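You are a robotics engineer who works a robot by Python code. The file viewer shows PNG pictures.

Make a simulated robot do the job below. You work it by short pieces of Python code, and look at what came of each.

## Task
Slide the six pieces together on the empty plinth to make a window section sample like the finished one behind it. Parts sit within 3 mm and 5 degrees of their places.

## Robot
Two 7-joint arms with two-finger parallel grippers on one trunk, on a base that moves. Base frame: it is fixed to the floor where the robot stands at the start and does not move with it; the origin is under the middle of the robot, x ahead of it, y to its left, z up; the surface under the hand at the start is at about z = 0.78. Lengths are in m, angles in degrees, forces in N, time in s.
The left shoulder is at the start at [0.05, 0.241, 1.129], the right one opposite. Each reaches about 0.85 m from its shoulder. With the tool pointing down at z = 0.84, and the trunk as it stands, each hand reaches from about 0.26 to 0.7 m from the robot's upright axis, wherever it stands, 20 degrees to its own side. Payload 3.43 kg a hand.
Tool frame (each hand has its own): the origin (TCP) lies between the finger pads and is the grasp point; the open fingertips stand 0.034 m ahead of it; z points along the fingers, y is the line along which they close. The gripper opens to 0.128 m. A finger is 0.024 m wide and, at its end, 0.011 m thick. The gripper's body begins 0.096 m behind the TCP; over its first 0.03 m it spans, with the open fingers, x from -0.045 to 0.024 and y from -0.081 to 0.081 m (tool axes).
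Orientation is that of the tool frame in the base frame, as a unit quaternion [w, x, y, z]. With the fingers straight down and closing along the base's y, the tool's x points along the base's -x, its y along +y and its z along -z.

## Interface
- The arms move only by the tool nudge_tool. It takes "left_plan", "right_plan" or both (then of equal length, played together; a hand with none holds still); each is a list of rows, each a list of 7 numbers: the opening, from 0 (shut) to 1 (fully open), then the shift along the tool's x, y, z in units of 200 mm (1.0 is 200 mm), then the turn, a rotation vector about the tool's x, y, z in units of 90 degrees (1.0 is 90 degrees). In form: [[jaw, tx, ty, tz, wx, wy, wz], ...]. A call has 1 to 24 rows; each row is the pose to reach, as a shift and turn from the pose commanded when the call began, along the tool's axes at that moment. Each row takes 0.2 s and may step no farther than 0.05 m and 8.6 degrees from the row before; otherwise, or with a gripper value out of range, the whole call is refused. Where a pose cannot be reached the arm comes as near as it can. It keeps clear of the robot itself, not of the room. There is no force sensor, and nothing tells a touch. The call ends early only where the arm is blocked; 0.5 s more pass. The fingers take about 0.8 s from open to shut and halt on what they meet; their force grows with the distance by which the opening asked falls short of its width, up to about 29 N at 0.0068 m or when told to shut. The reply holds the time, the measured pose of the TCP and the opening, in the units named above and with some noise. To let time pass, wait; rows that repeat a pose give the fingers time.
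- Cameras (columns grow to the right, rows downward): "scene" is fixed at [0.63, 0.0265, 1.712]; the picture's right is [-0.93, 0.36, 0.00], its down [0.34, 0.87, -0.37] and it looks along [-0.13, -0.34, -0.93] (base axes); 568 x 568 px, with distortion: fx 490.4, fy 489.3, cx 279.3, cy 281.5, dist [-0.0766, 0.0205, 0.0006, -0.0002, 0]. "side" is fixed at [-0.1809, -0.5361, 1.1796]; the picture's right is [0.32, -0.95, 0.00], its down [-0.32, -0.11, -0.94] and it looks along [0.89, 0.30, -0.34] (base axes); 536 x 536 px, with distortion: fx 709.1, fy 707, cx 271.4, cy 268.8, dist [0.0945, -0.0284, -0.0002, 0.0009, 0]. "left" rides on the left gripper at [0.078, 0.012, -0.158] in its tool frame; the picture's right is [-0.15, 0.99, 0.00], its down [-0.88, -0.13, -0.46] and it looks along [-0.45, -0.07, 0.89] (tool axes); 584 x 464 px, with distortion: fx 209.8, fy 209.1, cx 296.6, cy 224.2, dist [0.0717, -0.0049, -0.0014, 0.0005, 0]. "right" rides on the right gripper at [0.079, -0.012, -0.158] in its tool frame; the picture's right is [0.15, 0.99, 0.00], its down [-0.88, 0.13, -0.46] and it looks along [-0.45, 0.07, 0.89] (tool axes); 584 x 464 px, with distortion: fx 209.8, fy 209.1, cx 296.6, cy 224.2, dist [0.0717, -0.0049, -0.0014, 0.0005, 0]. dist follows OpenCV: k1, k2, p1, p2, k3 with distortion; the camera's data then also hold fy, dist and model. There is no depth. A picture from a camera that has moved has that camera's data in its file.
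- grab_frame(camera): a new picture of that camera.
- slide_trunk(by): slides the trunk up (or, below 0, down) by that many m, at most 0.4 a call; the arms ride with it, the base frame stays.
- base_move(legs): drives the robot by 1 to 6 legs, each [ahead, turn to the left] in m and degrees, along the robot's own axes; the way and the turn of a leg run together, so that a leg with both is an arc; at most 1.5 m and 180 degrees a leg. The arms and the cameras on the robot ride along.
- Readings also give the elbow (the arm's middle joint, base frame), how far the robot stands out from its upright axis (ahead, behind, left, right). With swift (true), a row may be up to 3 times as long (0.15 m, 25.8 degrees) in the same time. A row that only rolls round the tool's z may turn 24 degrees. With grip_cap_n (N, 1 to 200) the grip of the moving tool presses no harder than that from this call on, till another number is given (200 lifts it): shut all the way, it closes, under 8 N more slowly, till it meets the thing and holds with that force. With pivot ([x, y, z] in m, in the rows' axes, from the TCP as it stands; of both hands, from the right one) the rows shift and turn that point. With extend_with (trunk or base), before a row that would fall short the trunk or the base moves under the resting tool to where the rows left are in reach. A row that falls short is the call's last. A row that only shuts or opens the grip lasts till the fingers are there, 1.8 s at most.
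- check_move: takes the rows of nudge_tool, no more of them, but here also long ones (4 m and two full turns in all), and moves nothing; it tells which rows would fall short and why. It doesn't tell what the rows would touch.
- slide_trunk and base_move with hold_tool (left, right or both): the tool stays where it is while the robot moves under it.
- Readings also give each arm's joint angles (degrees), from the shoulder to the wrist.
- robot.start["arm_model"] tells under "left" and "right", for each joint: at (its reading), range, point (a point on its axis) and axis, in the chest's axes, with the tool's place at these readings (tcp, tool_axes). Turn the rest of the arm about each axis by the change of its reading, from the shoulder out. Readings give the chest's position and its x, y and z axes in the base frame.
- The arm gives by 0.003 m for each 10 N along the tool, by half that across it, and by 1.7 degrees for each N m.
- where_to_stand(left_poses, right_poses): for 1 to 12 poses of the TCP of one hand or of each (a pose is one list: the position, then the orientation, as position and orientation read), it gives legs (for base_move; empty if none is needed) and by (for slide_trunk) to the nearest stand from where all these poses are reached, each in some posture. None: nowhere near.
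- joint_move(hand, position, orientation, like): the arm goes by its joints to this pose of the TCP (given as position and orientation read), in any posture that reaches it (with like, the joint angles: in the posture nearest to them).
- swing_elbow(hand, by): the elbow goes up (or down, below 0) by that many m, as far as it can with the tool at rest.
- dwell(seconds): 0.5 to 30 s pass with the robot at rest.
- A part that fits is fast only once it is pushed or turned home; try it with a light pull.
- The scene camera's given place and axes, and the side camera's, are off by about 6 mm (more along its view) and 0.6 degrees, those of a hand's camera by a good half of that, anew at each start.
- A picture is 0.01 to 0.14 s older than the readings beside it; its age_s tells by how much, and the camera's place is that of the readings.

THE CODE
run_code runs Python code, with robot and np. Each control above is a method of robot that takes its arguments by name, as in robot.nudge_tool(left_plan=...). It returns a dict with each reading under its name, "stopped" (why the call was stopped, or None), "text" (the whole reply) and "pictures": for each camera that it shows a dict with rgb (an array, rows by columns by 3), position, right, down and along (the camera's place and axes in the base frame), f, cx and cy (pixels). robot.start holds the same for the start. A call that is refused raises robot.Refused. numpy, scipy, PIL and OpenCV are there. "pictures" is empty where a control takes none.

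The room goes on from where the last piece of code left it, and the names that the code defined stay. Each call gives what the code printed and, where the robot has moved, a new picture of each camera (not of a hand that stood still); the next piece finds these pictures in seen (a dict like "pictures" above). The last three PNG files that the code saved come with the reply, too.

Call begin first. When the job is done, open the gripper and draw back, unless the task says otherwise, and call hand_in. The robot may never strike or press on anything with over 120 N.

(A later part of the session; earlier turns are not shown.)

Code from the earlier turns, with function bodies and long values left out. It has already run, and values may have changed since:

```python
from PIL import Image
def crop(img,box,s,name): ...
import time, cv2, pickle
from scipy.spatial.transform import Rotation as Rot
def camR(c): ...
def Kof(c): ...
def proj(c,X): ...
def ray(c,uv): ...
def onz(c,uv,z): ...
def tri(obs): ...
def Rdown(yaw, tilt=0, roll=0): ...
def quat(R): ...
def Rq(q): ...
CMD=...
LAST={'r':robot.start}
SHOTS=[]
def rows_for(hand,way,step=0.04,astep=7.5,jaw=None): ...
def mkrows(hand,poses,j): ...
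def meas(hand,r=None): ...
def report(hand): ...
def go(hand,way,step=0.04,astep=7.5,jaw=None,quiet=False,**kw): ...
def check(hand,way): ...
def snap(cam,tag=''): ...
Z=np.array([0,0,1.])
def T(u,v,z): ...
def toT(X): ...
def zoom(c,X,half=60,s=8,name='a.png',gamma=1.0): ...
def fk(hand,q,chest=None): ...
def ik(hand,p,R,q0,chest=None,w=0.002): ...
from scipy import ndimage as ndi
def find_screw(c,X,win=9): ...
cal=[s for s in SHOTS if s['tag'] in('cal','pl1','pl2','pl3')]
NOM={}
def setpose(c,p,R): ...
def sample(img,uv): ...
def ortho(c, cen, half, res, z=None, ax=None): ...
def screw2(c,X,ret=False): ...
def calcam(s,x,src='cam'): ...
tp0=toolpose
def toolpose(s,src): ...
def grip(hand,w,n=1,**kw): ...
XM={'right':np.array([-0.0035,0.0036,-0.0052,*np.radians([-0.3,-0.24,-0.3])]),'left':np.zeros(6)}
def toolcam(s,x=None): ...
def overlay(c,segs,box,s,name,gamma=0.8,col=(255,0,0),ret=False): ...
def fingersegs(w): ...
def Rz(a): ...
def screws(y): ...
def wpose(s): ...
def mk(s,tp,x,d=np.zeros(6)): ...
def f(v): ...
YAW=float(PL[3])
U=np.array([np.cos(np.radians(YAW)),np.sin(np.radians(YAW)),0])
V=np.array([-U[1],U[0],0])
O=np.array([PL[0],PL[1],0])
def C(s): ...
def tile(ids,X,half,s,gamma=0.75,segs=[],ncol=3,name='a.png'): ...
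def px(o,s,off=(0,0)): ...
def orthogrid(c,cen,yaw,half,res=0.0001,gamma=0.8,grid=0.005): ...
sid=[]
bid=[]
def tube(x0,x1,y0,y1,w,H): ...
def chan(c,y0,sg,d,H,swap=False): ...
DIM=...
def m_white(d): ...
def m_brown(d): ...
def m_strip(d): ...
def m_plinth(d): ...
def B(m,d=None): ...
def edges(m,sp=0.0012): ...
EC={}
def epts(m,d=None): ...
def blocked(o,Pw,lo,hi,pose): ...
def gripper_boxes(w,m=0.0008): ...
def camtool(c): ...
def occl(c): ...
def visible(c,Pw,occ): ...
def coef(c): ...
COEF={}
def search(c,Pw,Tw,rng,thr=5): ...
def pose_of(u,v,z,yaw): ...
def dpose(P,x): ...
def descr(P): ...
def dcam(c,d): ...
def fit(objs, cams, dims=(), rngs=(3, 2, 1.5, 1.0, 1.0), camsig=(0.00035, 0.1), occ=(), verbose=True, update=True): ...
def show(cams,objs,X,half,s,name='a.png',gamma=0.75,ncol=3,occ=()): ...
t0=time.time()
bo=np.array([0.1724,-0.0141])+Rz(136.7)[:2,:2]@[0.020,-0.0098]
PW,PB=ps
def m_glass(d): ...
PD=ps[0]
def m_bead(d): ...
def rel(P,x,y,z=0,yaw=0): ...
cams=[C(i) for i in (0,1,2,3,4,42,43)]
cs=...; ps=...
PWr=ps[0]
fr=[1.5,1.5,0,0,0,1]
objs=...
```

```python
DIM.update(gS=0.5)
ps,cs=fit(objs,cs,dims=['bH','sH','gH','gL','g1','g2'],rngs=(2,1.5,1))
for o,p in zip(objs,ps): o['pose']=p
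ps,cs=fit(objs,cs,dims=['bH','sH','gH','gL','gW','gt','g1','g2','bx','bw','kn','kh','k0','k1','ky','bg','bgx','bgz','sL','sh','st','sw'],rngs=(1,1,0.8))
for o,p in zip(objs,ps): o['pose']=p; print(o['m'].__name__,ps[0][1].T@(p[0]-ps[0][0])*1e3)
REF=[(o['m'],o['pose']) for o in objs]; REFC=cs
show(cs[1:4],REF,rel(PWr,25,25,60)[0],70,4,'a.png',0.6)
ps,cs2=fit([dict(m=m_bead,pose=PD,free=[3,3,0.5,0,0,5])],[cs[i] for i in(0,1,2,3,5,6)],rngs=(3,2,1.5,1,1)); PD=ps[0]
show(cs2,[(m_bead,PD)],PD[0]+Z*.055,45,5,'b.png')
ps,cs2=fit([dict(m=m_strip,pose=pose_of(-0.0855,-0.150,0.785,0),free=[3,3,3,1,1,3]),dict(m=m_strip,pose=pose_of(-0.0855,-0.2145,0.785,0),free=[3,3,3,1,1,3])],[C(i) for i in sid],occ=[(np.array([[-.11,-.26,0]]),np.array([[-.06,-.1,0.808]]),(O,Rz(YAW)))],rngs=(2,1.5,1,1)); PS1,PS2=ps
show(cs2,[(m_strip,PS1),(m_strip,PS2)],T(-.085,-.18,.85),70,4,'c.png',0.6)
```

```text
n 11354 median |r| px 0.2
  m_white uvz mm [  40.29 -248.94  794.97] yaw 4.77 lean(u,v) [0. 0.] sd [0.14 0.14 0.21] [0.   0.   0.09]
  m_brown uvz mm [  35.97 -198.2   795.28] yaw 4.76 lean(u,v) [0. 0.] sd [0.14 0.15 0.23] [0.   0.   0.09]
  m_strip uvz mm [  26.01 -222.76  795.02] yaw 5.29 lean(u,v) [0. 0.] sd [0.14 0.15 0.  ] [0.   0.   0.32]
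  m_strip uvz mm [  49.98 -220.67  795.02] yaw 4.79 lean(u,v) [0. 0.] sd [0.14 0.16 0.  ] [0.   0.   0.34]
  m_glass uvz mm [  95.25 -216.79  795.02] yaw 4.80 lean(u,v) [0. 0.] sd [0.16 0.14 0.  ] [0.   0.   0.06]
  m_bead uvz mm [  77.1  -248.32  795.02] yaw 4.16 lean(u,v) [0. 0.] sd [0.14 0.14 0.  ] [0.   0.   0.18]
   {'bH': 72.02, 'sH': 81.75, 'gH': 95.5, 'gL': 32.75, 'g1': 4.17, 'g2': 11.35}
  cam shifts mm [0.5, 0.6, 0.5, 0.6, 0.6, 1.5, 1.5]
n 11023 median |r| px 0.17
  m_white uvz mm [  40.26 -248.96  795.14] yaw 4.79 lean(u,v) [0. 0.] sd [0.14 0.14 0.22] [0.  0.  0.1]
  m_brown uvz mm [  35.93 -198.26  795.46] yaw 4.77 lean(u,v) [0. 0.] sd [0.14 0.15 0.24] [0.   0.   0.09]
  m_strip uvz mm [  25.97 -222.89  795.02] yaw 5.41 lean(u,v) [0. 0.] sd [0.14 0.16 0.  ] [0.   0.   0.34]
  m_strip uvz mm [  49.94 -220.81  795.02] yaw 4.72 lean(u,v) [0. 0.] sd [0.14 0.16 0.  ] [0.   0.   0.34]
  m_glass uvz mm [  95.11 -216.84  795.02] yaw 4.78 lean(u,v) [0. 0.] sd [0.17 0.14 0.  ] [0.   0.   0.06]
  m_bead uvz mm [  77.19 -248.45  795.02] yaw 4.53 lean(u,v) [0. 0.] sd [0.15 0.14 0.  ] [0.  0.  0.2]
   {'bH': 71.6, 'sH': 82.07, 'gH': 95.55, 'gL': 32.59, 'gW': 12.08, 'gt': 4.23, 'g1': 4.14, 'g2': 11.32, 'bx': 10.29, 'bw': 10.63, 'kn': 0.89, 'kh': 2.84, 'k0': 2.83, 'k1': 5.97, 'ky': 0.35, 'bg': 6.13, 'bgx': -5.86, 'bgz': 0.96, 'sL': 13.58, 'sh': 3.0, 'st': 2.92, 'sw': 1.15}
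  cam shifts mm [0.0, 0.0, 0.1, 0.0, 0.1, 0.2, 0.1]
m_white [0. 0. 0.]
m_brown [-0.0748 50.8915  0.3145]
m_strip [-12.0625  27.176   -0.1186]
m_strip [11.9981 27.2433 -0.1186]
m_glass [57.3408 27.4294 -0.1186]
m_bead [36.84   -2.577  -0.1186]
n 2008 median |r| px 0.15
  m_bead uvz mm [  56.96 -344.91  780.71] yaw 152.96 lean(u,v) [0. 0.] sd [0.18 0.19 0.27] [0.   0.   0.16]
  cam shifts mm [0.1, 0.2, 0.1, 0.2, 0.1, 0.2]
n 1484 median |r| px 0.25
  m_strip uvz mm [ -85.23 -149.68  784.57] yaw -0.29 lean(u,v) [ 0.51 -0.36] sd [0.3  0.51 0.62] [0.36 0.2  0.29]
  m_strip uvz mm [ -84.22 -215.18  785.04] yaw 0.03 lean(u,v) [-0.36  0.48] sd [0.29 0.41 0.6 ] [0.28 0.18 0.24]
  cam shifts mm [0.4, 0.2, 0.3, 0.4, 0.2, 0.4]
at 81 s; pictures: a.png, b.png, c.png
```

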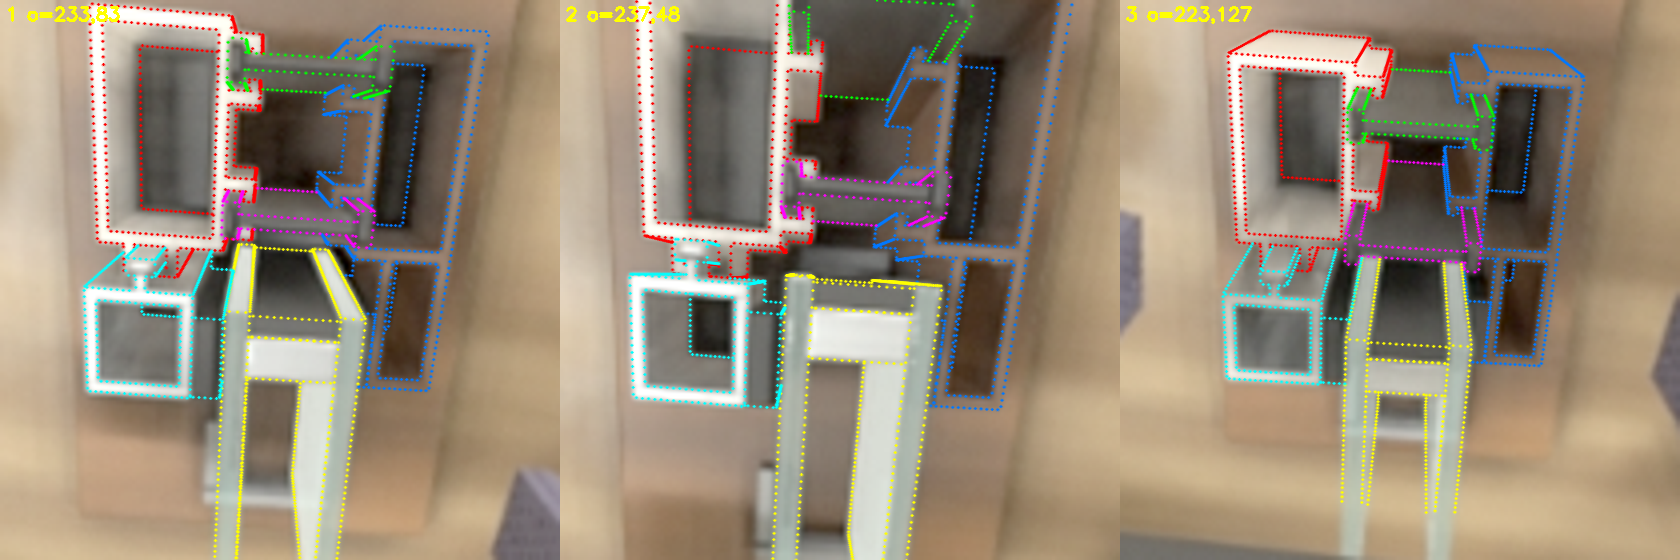

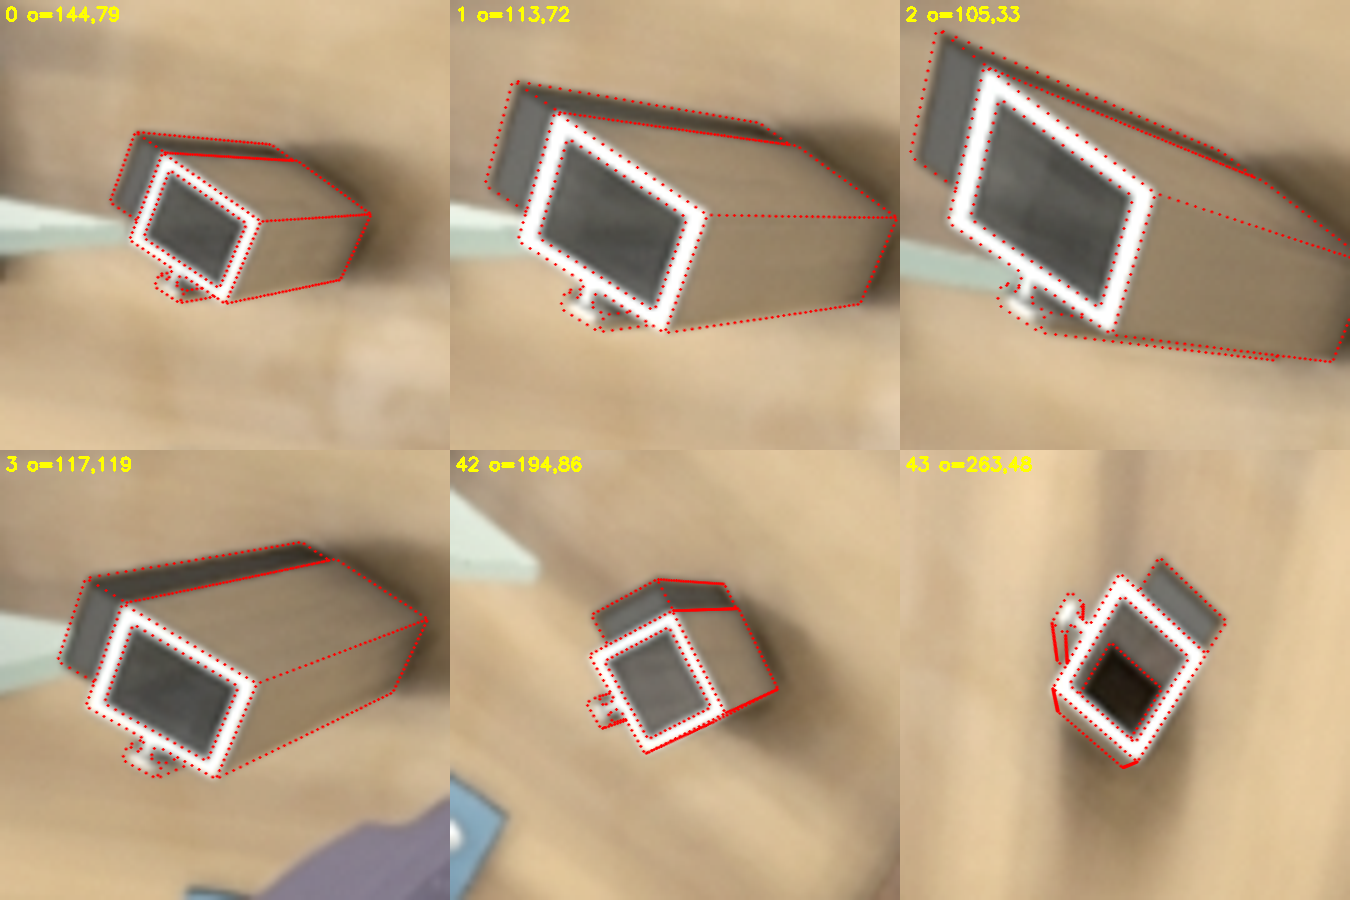

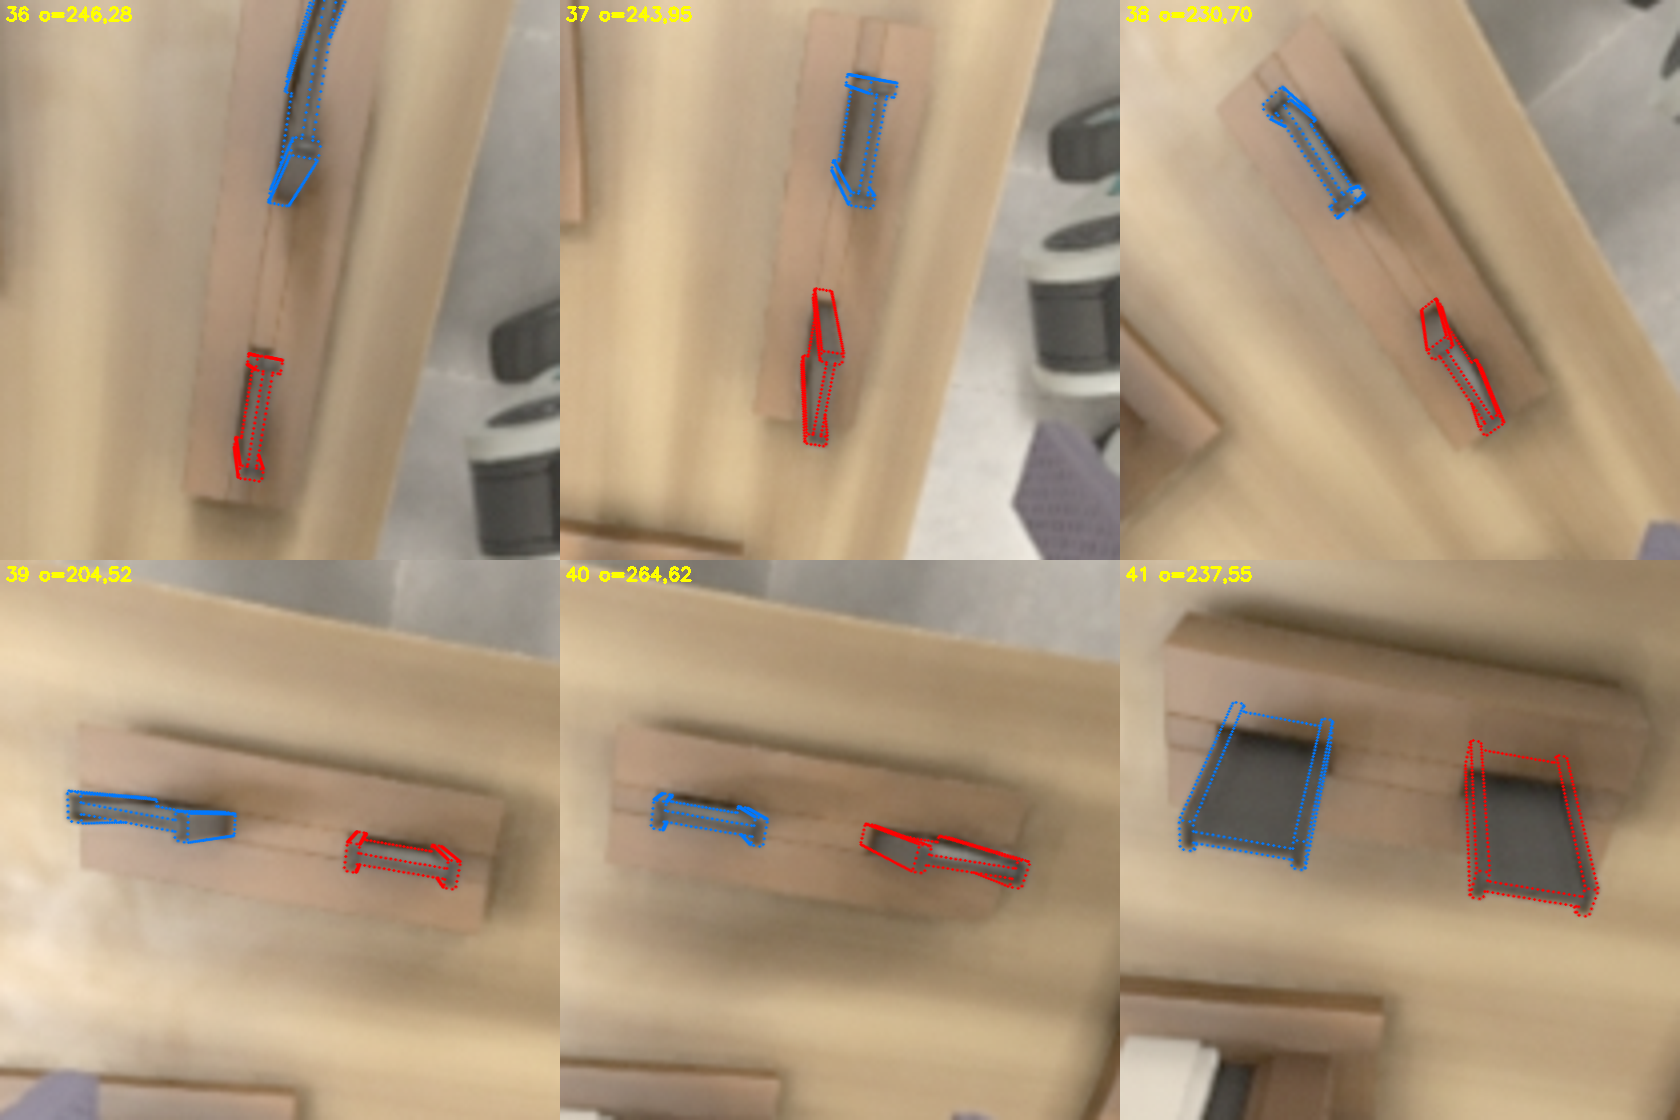

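```python
import os
ZP=0.795
PPL=pose_of(0,0,ZP,0)
def comp(A,Bq): return (A[0]+A[1]@Bq[0],A[1]@Bq[1])
def inv(A): return (-A[1].T@A[0],A[1].T)
FLIP=np.diag([-1.,1,-1])
def grasp(x,y,z,yaw): return (np.array([x,y,z])*1e-3,Rz(yaw)@FLIP)   # tool in object frame
def perr(A,Bq):
    d=A[0]-Bq[0]; r=np.degrees(Rot.from_matrix(A[1]@Bq[1].T).as_rotvec())
    return np.array([d@U*1e3,d@V*1e3,d[2]*1e3,r@U,r@V,r[2]])
FIX=[0,0,0,0,0,0]
def locate(hand,known,tag='',rngs=(2,1.5,1),sig=(0.0006,0.12),occ=(),verbose=False):
    s=snap(hand,tag); c=C(s)
    ps,cs=fit([dict(m=m,pose=P,free=FIX) for m,P in known],[c],camsig=sig,rngs=rngs,occ=occ,verbose=verbose)
    tp=camtool(cs[0]); print('true-cmd',perr(tp,CMD[hand]).round(2),' reading-cmd',perr(wpose(s),CMD[hand]).round(2))
    return tp,cs[0]
def correct(hand,tp,target,gain=1.0,**kw):
    e=perr(target,tp)*gain; P=dpose(tuple(CMD[hand]),np.r_[e[:3]*1e-3,np.radians(e[3:])]); print('correct by',e.round(2)); return go(hand,[P],quiet=True,**kw)
def shift(hand,du=0,dv=0,dz=0,step=0.02,**kw):
    return go(hand,[(CMD[hand][0]+(U*du+V*dv+Z*dz)*1e-3,CMD[hand][1])],step=step,quiet=True,**kw)
def up(P,dz): return (P[0]+Z*dz*1e-3,P[1])
GB=grasp(0,-3,55-27+34,0); TB=comp(PB,GB)
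way=[(T(0.05,-0.1,0.96),Rdown(YAW+90)),up(TB,70),up(TB,45)]
print(check('right',way+[TB]))
go('right',way,jaw=0.05/0.128)
tp,c=locate('right',[(m_brown,PB),(m_white,PW)])
show([c],[(m_brown,PB),(m_white,PW)],PB[0]+Z*.05,80,6,'a.png',0.6)
```

```text
every row is in reach
right t 83.7 pos [ 0.6295 -0.2306  0.8877] err mm [ 1.1 -2.4 -0.4] rot err [0.   0.   0.03] w 0.0504 q [88.7, 20.9, -89.9, 45.0, 89.4, -88.9, -89.6]
true-cmd [ 0.83 -1.19 -0.28 -0.02  0.01  0.14]  reading-cmd [ 1.46 -1.45 -0.67  0.03  0.01  0.05]
at 84 s; pictures: scene, right, side, a.png
```

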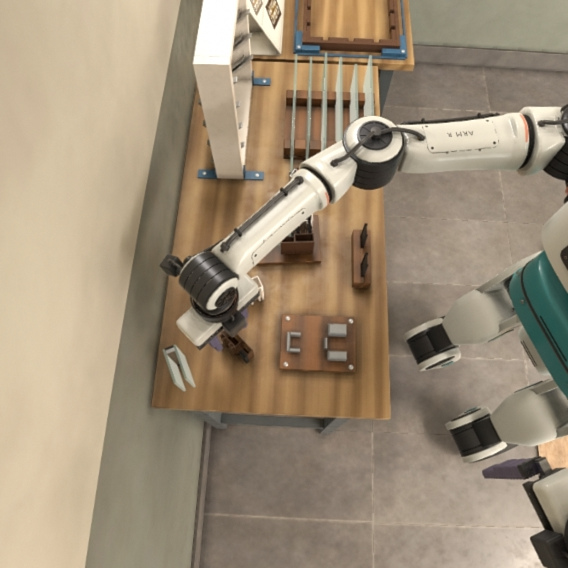

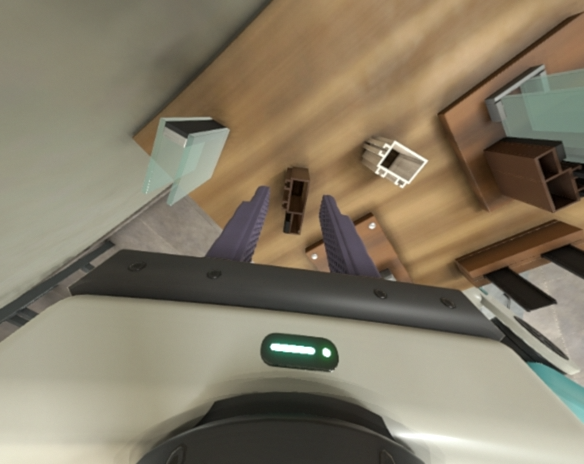

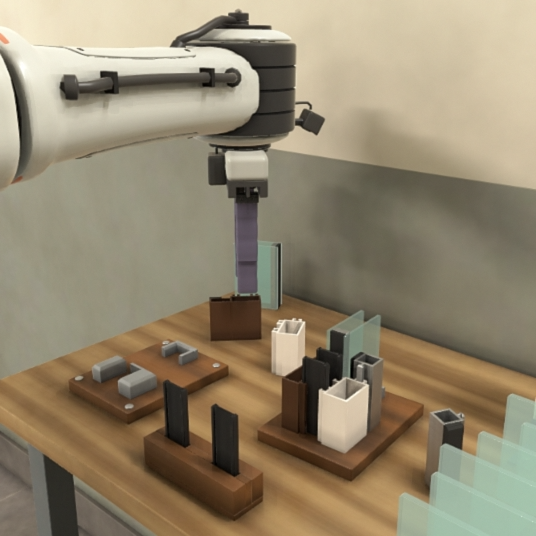

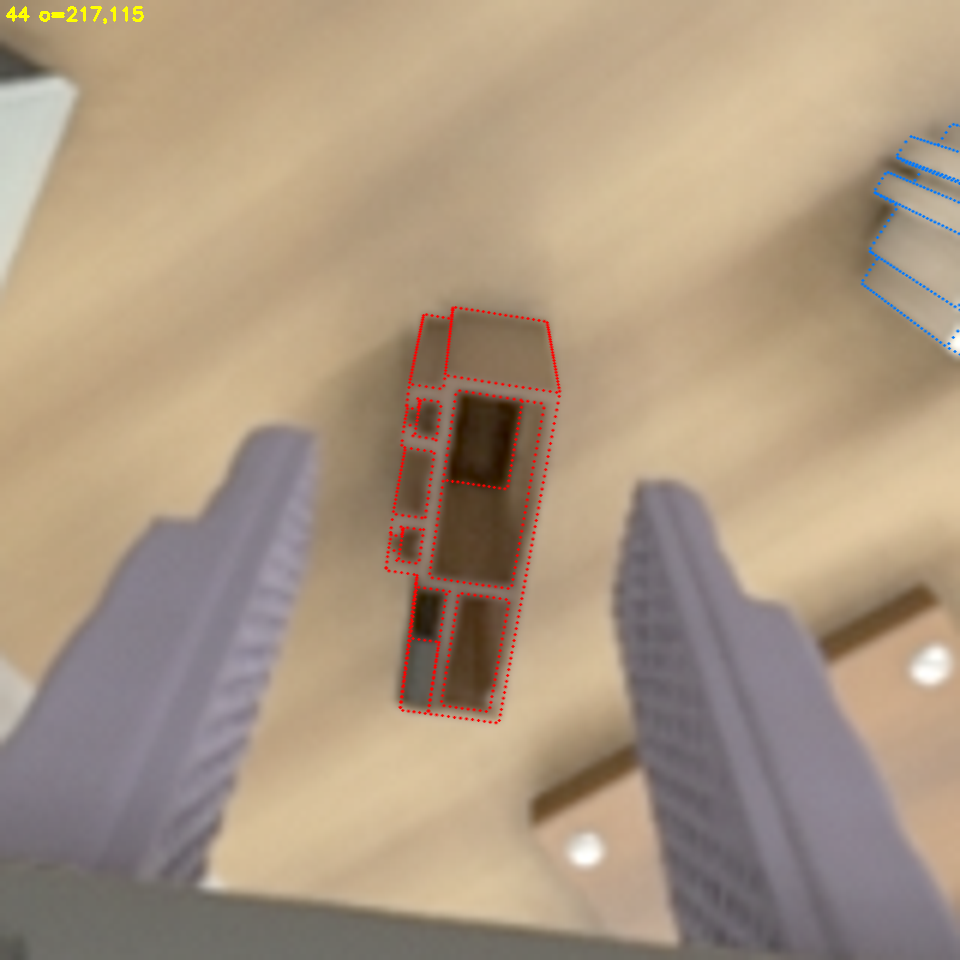

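```python
go('right',[TB],step=0.015)
for i in range(3):
    tp,c=locate('right',[(m_brown,PB),(m_white,PW)]); e=perr(tp,TB); print('true-target',e.round(2))
    if i<2: correct('right',tp,TB)
show([c],[(m_brown,PB),(m_white,PW)],PB[0]+Z*.05,80,6,'a.png',0.6)
```

```text
right t 84.7 pos [ 0.6294 -0.2305  0.8427] err mm [ 1.  -2.3 -0.4] rot err [0.   0.   0.03] w 0.0504 q [84.3, 20.3, -89.8, 43.7, 87.5, -84.8, -90.1]
true-cmd [ 0.6  -1.47 -0.49 -0.07 -0.1   0.03]  reading-cmd [ 1.5  -1.15 -0.61  0.02 -0.01  0.05]
true-target [ 0.6  -1.47 -0.49 -0.07 -0.1   0.03]
correct by [-0.6   1.47  0.49  0.07  0.1  -0.03]
true-cmd [ 0.68  0.41  0.77  0.05 -0.04  0.14]  reading-cmd [ 0.25 -0.65  0.28  0.09  0.05  0.12]
true-target [0.08 1.88 1.27 0.11 0.06 0.11]
correct by [-0.08 -1.88 -1.27 -0.11 -0.06 -0.11]
true-cmd [-0.31 -0.27 -0.95  0.03  0.06  0.18]  reading-cmd [-0.18  0.31 -0.71  0.09  0.1   0.16]
true-target [-0.99 -0.68 -1.73 -0.01  0.1   0.04]
at 88 s; pictures: scene, right, side, a.png
```

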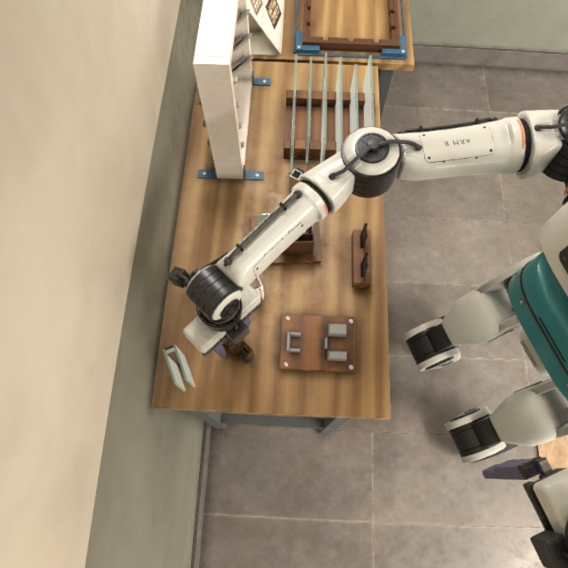

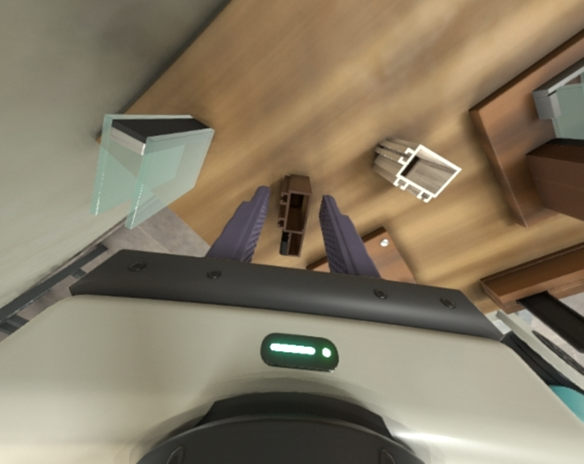

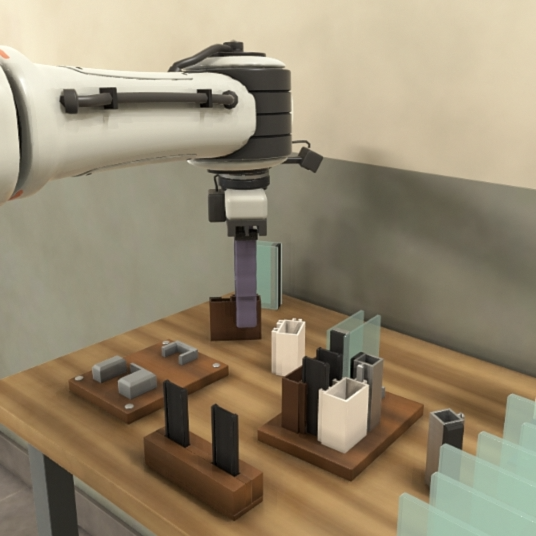

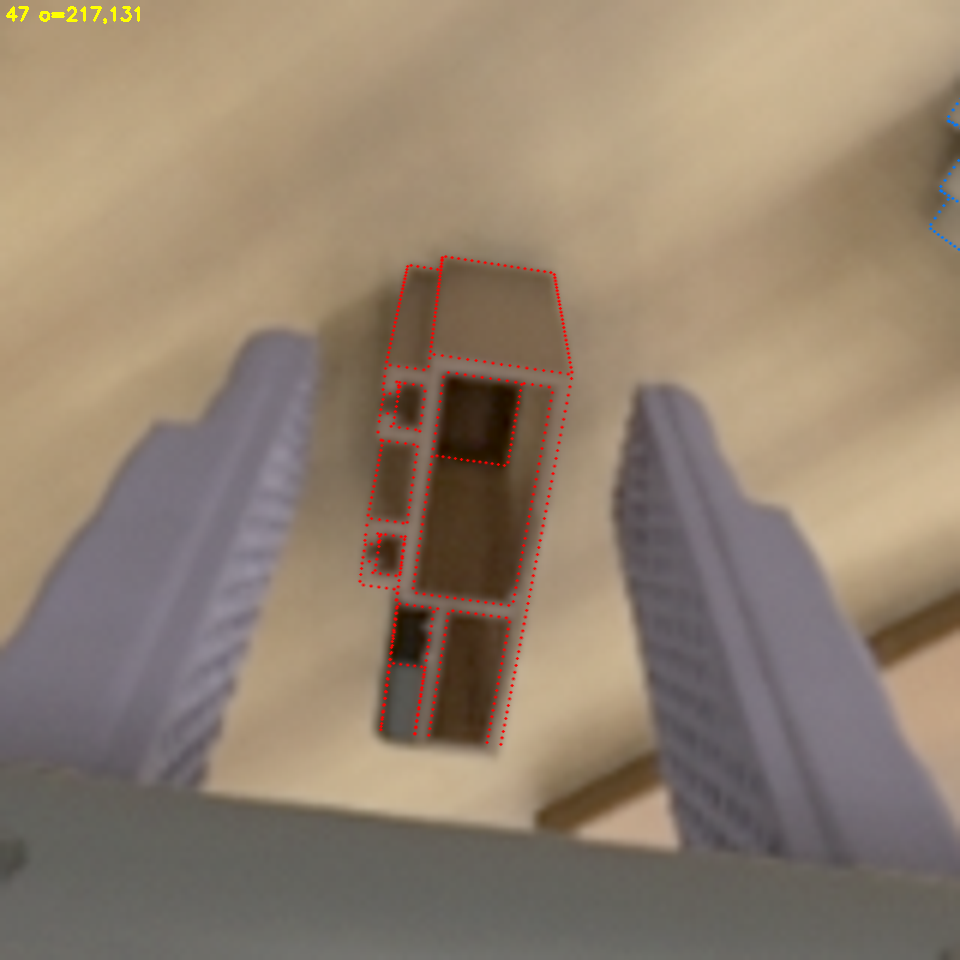

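```python
def loc2(known):
    s=snap('right','t'); c=C(s)
    ps,cs=fit([dict(m=m,pose=P,free=FIX) for m,P in known],[c],camsig=(0.001,0.15),rngs=(2,1.2,1),verbose=False)
    return camtool(cs[0]),s
for d in [(0,0,0),(0,0,0),(0,.3,0),(0,.3,0),(0,.3,0),(0,.3,0),(0,-.3,0),(0,-.3,0),(0,-.3,0),(0,0,1),(0,0,3),(0,0,-1),(0,0,-3),(.5,0,0),(.5,0,0),(0,0,0)]:
    shift('right',*d); tp,s=loc2([(m_brown,PB),(m_white,PW)])
    print(d,'true-cmd',perr(tp,CMD['right']).round(2),'meas',perr(s['meas'],CMD['right']).round(2)[:3],'cam',perr(tp0(s,'cam'),CMD['right']).round(2)[:3],LAST['r']['right_joint angles'],LAST['r']['chest position'],LAST['r']['time'])
```

```text
(0, 0, 0) true-cmd [-0.27 -0.33 -0.96  0.02  0.08  0.18] meas [-1.03  0.63 -0.11] cam [ 0.56 -0.14 -1.58] [85.9, 20.4, -93.4, 43.9, 91.0, -84.0, -89.9] [-0.0003, 0.0001, 1.1319] 88.3
(0, 0, 0) true-cmd [-0.18 -0.45 -0.92  0.03  0.07  0.16] meas [-0.9   0.58 -0.11] cam [ 0.58 -0.24 -1.56] [85.9, 20.4, -93.4, 43.9, 91.0, -84.0, -90.0] [-0.0003, 0.0001, 1.1319] 88.6
(0, 0.3, 0) true-cmd [-0.17 -0.71 -0.9   0.02  0.09  0.17] meas [-0.9   0.28 -0.01] cam [ 0.58 -0.54 -1.56] [85.9, 20.3, -93.4, 43.9, 91.0, -84.0, -90.0] [-0.0003, 0.0001, 1.1319] 88.9
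(0, 0.3, 0) true-cmd [-0.14 -0.05 -0.81  0.05  0.07  0.15] meas [-0.08 -0.64  0.39] cam [ 0.47 -0.76 -1.36] [85.9, 20.1, -93.4, 43.6, 91.0, -84.0, -90.0] [-0.0003, 0.0001, 1.1319] 89.4
(0, 0.3, 0) true-cmd [-0.21 -0.34 -0.91  0.04  0.07  0.14] meas [-0.08 -0.94  0.29] cam [ 0.45 -1.07 -1.46] [85.9, 20.1, -93.4, 43.6, 91.0, -84.0, -90.0] [-0.0003, 0.0001, 1.1319] 89.7
(0, 0.3, 0) true-cmd [ 0.79 -0.74 -0.1   0.02  0.08  0.19] meas [ 0.19 -0.36  0.99] cam [ 0.08 -1.01  0.49] [86.0, 19.9, -93.3, 43.1, 91.0, -84.1, -90.3] [-0.0003, 0.0001, 1.1319] 90.2
(0, -0.3, 0) true-cmd [ 0.72 -0.24  0.08  0.01  0.09  0.19] meas [0.15 0.03 1.09] cam [ 0.06 -0.59  0.59] [86.0, 19.9, -93.3, 43.2, 91.0, -84.1, -90.3] [-0.0003, 0.0001, 1.1319] 90.5
(0, -0.3, 0) true-cmd [0.71 0.13 0.09 0.02 0.07 0.18] meas [0.11 0.42 1.09] cam [ 0.06 -0.2   0.57] [86.0, 19.9, -93.3, 43.2, 91.0, -84.1, -90.3] [-0.0003, 0.0001, 1.1319] 90.8
(0, -0.3, 0) true-cmd [0.71 0.42 0.08 0.04 0.06 0.17] meas [0.11 0.72 1.09] cam [0.04 0.09 0.57] [86.0, 19.9, -93.3, 43.2, 91.0, -84.1, -90.3] [-0.0003, 0.0001, 1.1319] 91.1
(0, 0, 1) true-cmd [0.67 0.47 0.06 0.03 0.07 0.18] meas [1.98 0.67 1.39] cam [ 1.29 -0.67  1.05] [86.0, 19.9, -93.3, 43.2, 91.0, -84.2, -90.2] [-0.0003, 0.0001, 1.1319] 91.6
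(0, 0, 3) true-cmd [ 0.67 -0.48  0.51  0.01  0.05  0.18] meas [-0.69  0.05  1.19] cam [ 2.07 -1.87  0.85] [86.4, 20.2, -93.2, 43.6, 91.0, -84.6, -90.1] [-0.0003, 0.0001, 1.1319] 92.2
(0, 0, -1) true-cmd [-0.5   0.07  0.65  0.03  0.05  0.21] meas [ 0.15 -0.13  1.09] cam [ 0.97 -0.93  0.88] [86.3, 20.4, -93.2, 44.1, 91.0, -84.5, -89.8] [-0.0003, 0.0001, 1.1319] 92.6
(0, 0, -3) true-cmd [-0.32 -0.3  -0.99  0.04  0.11  0.15] meas [-0.08 -0.34 -0.11] cam [ 0.78 -1.76 -0.96] [85.8, 20.3, -93.2, 43.8, 90.8, -84.1, -89.9] [-0.0002, 0.0001, 1.1319] 93.1
(0.5, 0, 0) true-cmd [ 0.23 -0.35 -0.8   0.01  0.06  0.18] meas [ 0.69 -0.   -1.81] cam [ 1.28 -0.82 -1.4 ] [85.8, 20.1, -93.1, 43.3, 90.8, -84.1, -90.3] [-0.0003, 0.0001, 1.1319] 93.8
(0.5, 0, 0) true-cmd [-0.16 -0.46 -0.84  0.    0.08  0.19] meas [ 0.36 -0.15 -1.81] cam [ 0.91 -0.91 -1.4 ] [85.8, 20.1, -93.1, 43.2, 90.8, -84.1, -90.3] [-0.0003, 0.0001, 1.1319] 94.1
(0, 0, 0) true-cmd [-0.19 -0.41 -0.84 -0.    0.05  0.19] meas [ 0.32 -0.06 -1.81] cam [ 0.88 -0.81 -1.4 ] [85.8, 20.1, -93.1, 43.2, 90.8, -84.1, -90.3] [-0.0003, 0.0001, 1.1319] 94.4
at 94 s; pictures: scene, side
```

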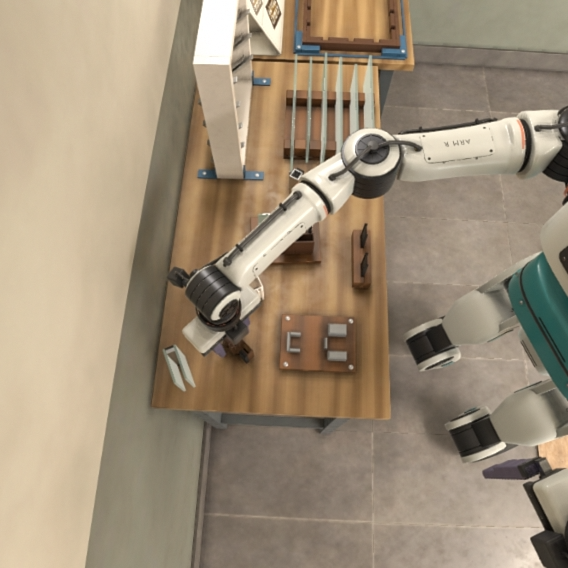

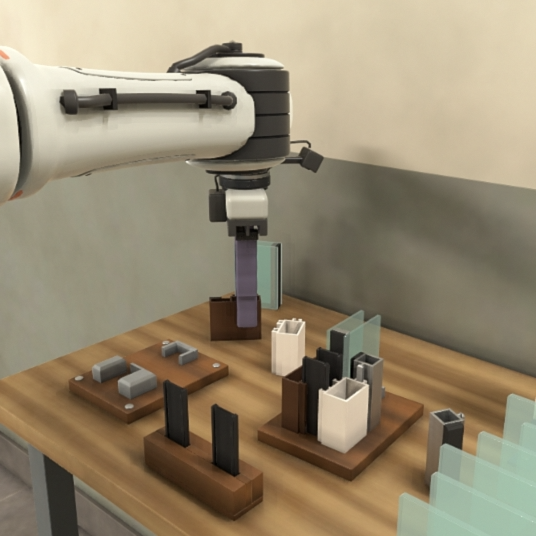

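```python
print('true-target',perr(tp,TB).round(2))
grip('right',0.034); grip('right',0.0,grip_cap_n=20)
def inhand(m,G,free=(1.5,1,1.5,0.7,1.5,0.7),rngs=(2.5,1.5,1,1),s=None,sel=None,verbose=True):
    # G: object pose in the tool frame. Fitted in a frame where the tool is at nominal yaw so sigmas read x,y,z of the tool
    s=s or snap('right','inhand'); Tl=(T(0,0,0.9),Rdown(YAW)); c=mk(s,Tl,XM['right']); c['sig']=(0,0)
    o=dict(m=m,pose=comp(Tl,G),free=list(free))
    if sel: o['sel']=sel
    ps,cs=fit([o],[c],rngs=rngs,verbose=verbose)
    Gn=comp(inv(Tl),ps[0]); print('change in hand',perr(ps[0],comp(Tl,G)).round(2)); return Gn,cs[0],ps[0]
G=comp(inv(tp),PB)
G,c1,P1=inhand(m_brown,G)
shift('right',dz=10,step=0.005); shift('right',dz=60,step=0.02)
G,c2,P2=inhand(m_brown,G)
show([c1,c2],[(m_brown,P2)],P2[0]+Z*.04,55,7,'a.png',0.55)
```

```text
true-target [ 0.13 -0.51 -1.62 -0.05  0.09  0.05]
grip right asked 0.034 width 0.0345 None
grip right asked 0.0 width 0.0257 None
n 446 median |r| px 0.17
  m_brown uvz mm [  1.     2.74 839.81] yaw 0.25 lean(u,v) [0.09 0.01] sd [0.25 0.17 0.54] [0.2  0.22 0.16]
  cam shifts mm [0.0]
change in hand [0.59 0.13 0.2  0.09 0.06 0.3 ]
n 463 median |r| px 0.18
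  m_brown uvz mm [  1.1    2.9  839.98] yaw 0.43 lean(u,v) [-0.23 -0.22] sd [0.22 0.14 0.52] [0.17 0.2  0.15]
  cam shifts mm [0.0]
change in hand [ 0.1   0.16  0.16  0.23 -0.32  0.18]
at 99 s; pictures: scene, right, side, a.png
```

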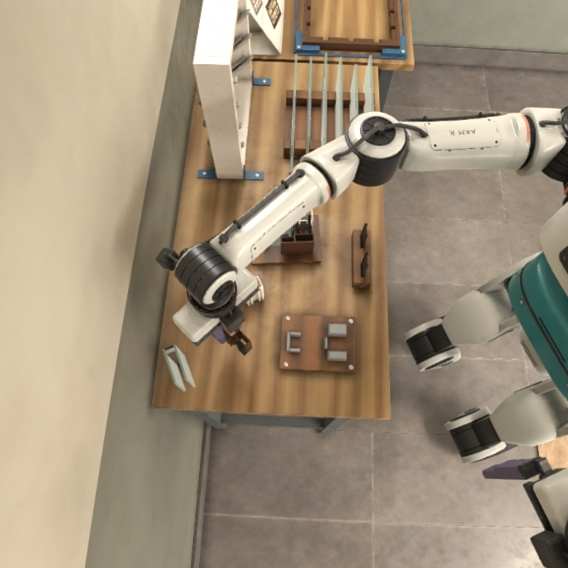

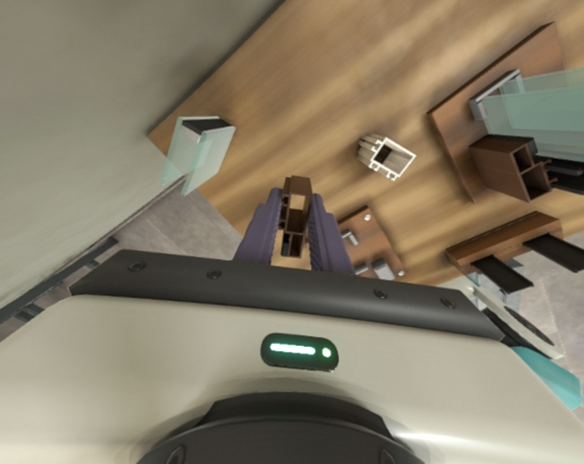

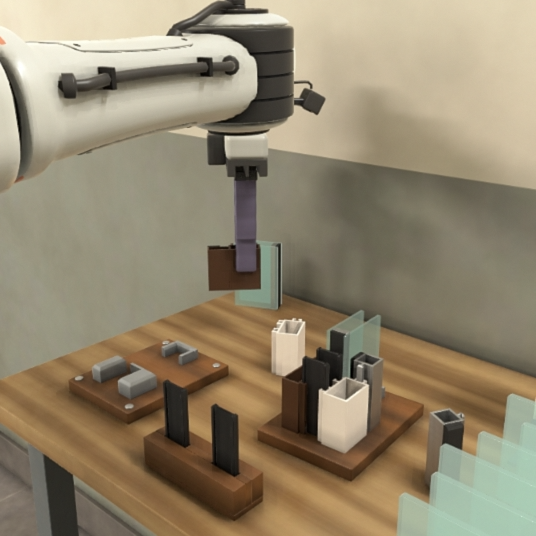

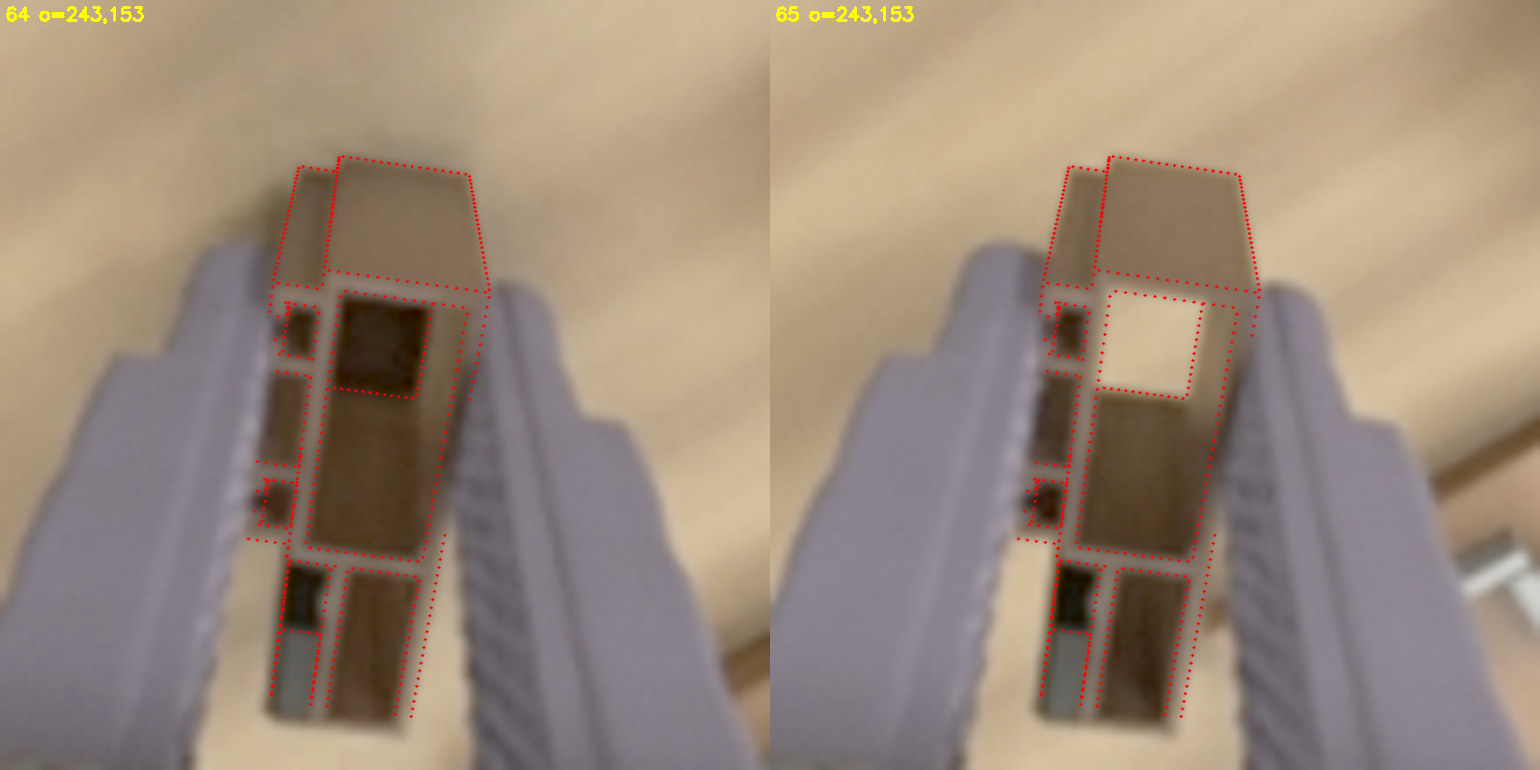

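```python
DIM.update(pu=-34.9,pL=17.6,pwv=-23.9,pwW=10.7,pbv=27.4,pbW=7.7,ph1=10,ph2=12,pc=2,hv=3.4,s0=-16,s1=-10.6,sW=11,hh=10,h0=36,h1=56.5,h2=62,hi=12.8,ho=18.8,PLu=71,PLv=54.5)
def m_plinth(d):
    o=[]
    for v,W in((d['pwv'],d['pwW']),(d['pbv'],d['pbW'])):
        o.append(((d['pu']-d['pL'],v-W,0),(d['pu']+d['pL'],v+W,d['ph1']),0)); c=d['pc']
        o.append(((d['pu']-d['pL']+c,v-W+c,d['ph1']),(d['pu']+d['pL']-c,v+W-c,d['ph2']),0))
    v=d['hv'];h=d['hh']
    return o+[((d['s0'],v-d['sW'],0),(d['s1'],v+d['sW'],h),0),((d['h0'],v-d['ho'],0),(d['h1'],v-d['hi'],h),0),((d['h0'],v+d['hi'],0),(d['h1'],v+d['ho'],h),0),((d['h1'],v-d['ho'],0),(d['h2'],v+d['ho'],h),0),((-d['PLu'],-d['PLv'],-14),(d['PLu'],d['PLv'],0),1)]
cams=[C(s) for s in cal if s['id'] in(8,9,10,11,12,13,14,15,16,18,21,22,23)]
for c in cams: c['sig']=(0.0001,0.03)
dd=['pu','pL','pwv','pwW','pbv','pbW','ph1','ph2','pc','hv','s0','s1','sW','hh','h0','h1','h2','hi','ho','PLu','PLv']
ps,cs=fit([dict(m=m_plinth,pose=PPL,free=[0,0,1,0,0,0.3])],cams,dims=dd,rngs=(1.5,1,1,0.8))
PPL=ps[0]
show([cs[i] for i in(0,3,5,8,9,10)],[(m_plinth,PPL)],T(0,0,0.8),70,4,'a.png',0.7)
```

```text
n 10990 median |r| px 0.16
  m_plinth uvz mm [  0.     0.   793.87] yaw 0.01 lean(u,v) [0. 0.] sd [0.   0.   0.15] [0.   0.   0.02]
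   {'pu': -34.59, 'pL': 17.73, 'pwv': -24.12, 'pwW': 10.73, 'pbv': 27.07, 'pbW': 7.82, 'ph1': 14.95, 'ph2': 18.85, 'pc': 2.49, 'hv': 3.46, 's0': -15.76, 's1': -10.23, 'sW': 10.66, 'hh': 11.67, 'h0': 36.65, 'h1': 55.65, 'h2': 61.96, 'hi': 12.64, 'ho': 18.75, 'PLu': 71.55, 'PLv': 54.79}
  cam shifts mm [0.1, 0.2, 0.1, 0.1, 0.1, 0.0, 0.1, 0.1, 0.0, 0.0, 0.2, 0.1, 0.1]
at 99 s; pictures: a.png
```

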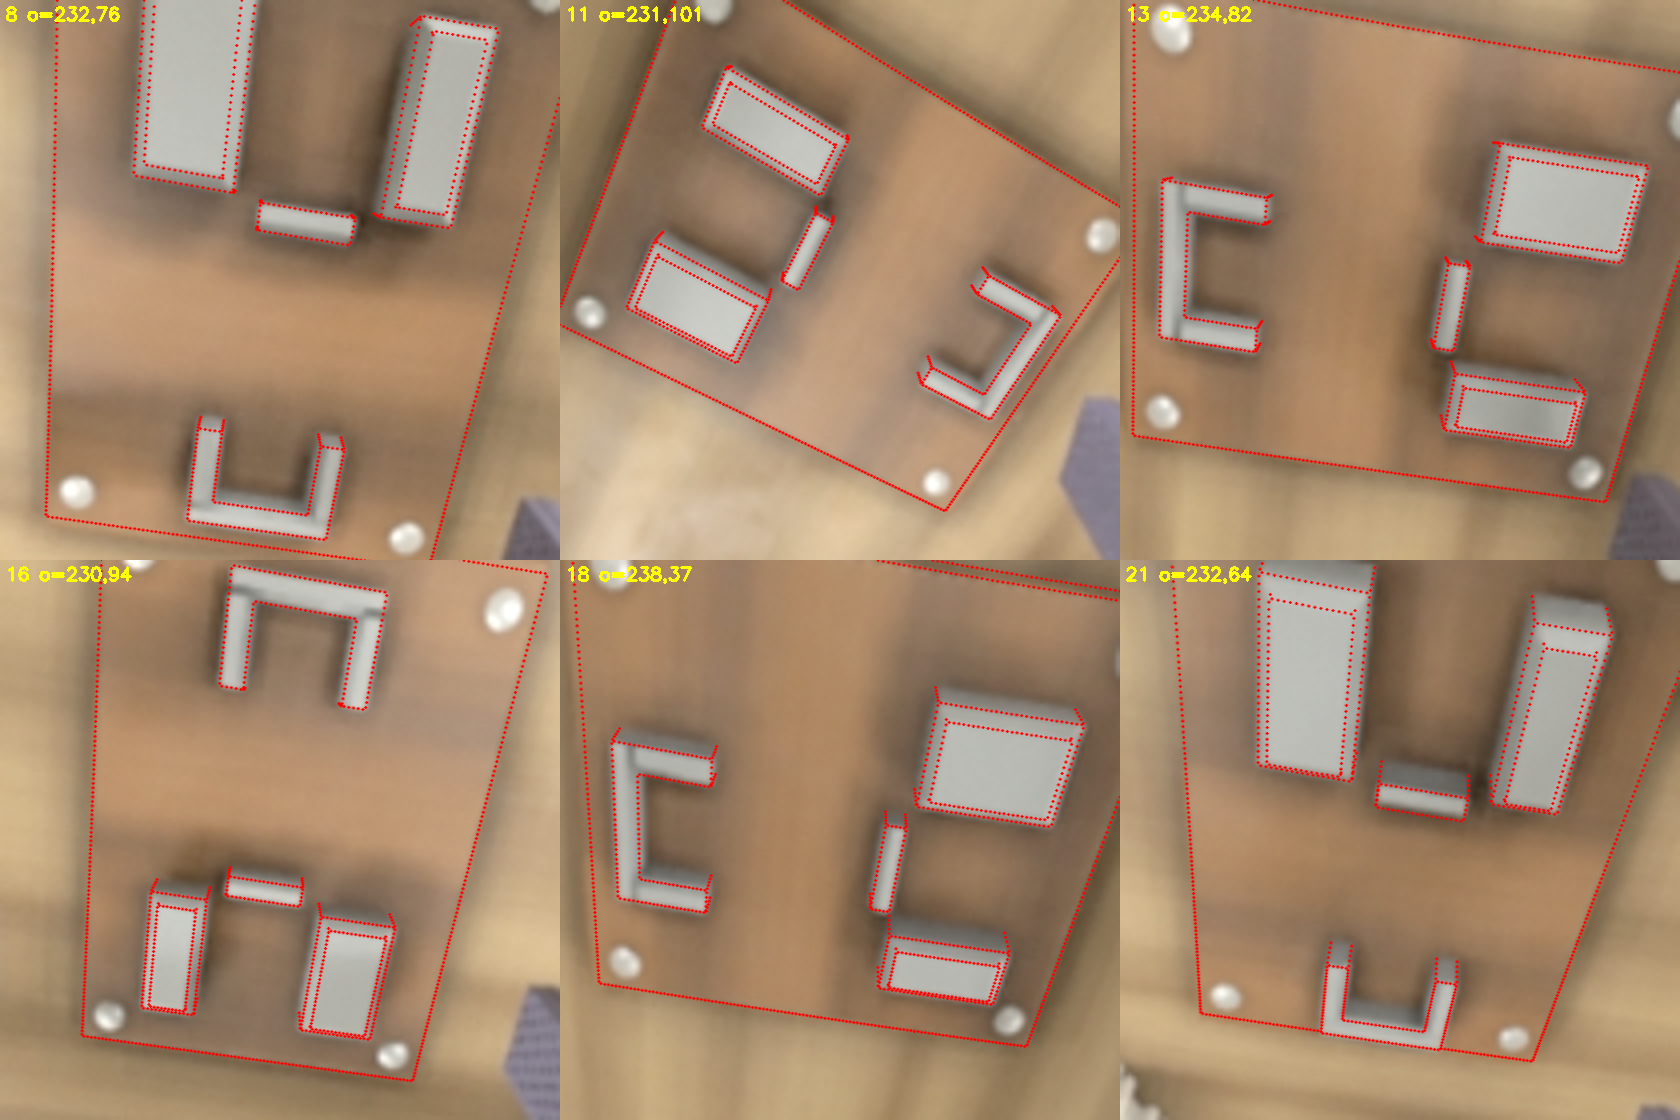

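```python
ZP=0.7945
TGT={'brown':pose_of(-0.0346,0.0270,ZP,0),'white':pose_of(-0.0346,-0.0241,ZP,0)}
def held_locate(m,G,known,show_name='a.png',half=70,s=6,X=None,gamma=0.6,sig=(0.0007,0.12),rngs=(2.5,1.5,1)):
    sh=snap('right','held'); c=C(sh); c['occ']=[(*B(m)[:2],comp(camtool(c),G))]
    ps,cs=fit([dict(m=mm,pose=P,free=FIX) for mm,P in known],[c],camsig=sig,rngs=rngs,verbose=False)
    c=cs[0]; c['occ']=[]; tp=camtool(c); Po=comp(tp,G)
    print('true-cmd',perr(tp,CMD['right']).round(2),'| held:',descr(Po))
    if show_name: show([c],[(m,Po)]+list(known),Po[0]+Z*0.02 if X is None else X,half,s,show_name,gamma)
    return tp,Po,c
TT=comp(TGT['brown'],inv(G))
go('right',[(T(0.08,0.03,0.93),Rdown(YAW+70)),up(TT,60)])
go('right',[up(TT,26)],step=0.015)
tp,Po,c=held_locate(m_brown,G,[(m_plinth,PPL)])
print(perr(Po,TGT['brown']).round(2))
G2,_,_=inhand(m_brown,G,s=SHOTS[-1])
```

```text
right t 103.4 pos [ 0.449  -0.1337  0.9143] err mm [-0.3 -1.5 -0.2] rot err [ 0.1   0.17 -0.03] w 0.0255 q [96.2, 34.6, -94.0, 101.7, 95.5, -88.7, 91.0]
right t 104.3 pos [ 0.4493 -0.1323  0.8791] err mm [ 0.  -0.1 -1.4] rot err [ 0.05 -0.05 -0.03] w 0.0255 q [92.8, 34.4, -95.7, 102.0, 91.5, -85.6, 91.5]
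true-cmd [-0.1   0.4  -1.37  0.12 -0.05 -0.05] | held: uvz mm [-34.65  27.53 819.13] yaw -0.05 lean(u,v) [-0.05 -0.12]
[-0.05  0.53 24.63  0.12 -0.05 -0.05]
n 407 median |r| px 0.23
  m_brown uvz mm [  1.06   2.16 839.98] yaw 0.20 lean(u,v) [-0.26  0.56] sd [0.28 0.24 0.62] [0.26 0.26 0.17]
  cam shifts mm [0.0]
change in hand [-0.03 -0.74  0.   -0.79 -0.04 -0.23]
at 104 s; pictures: scene, right, side, a.png
```

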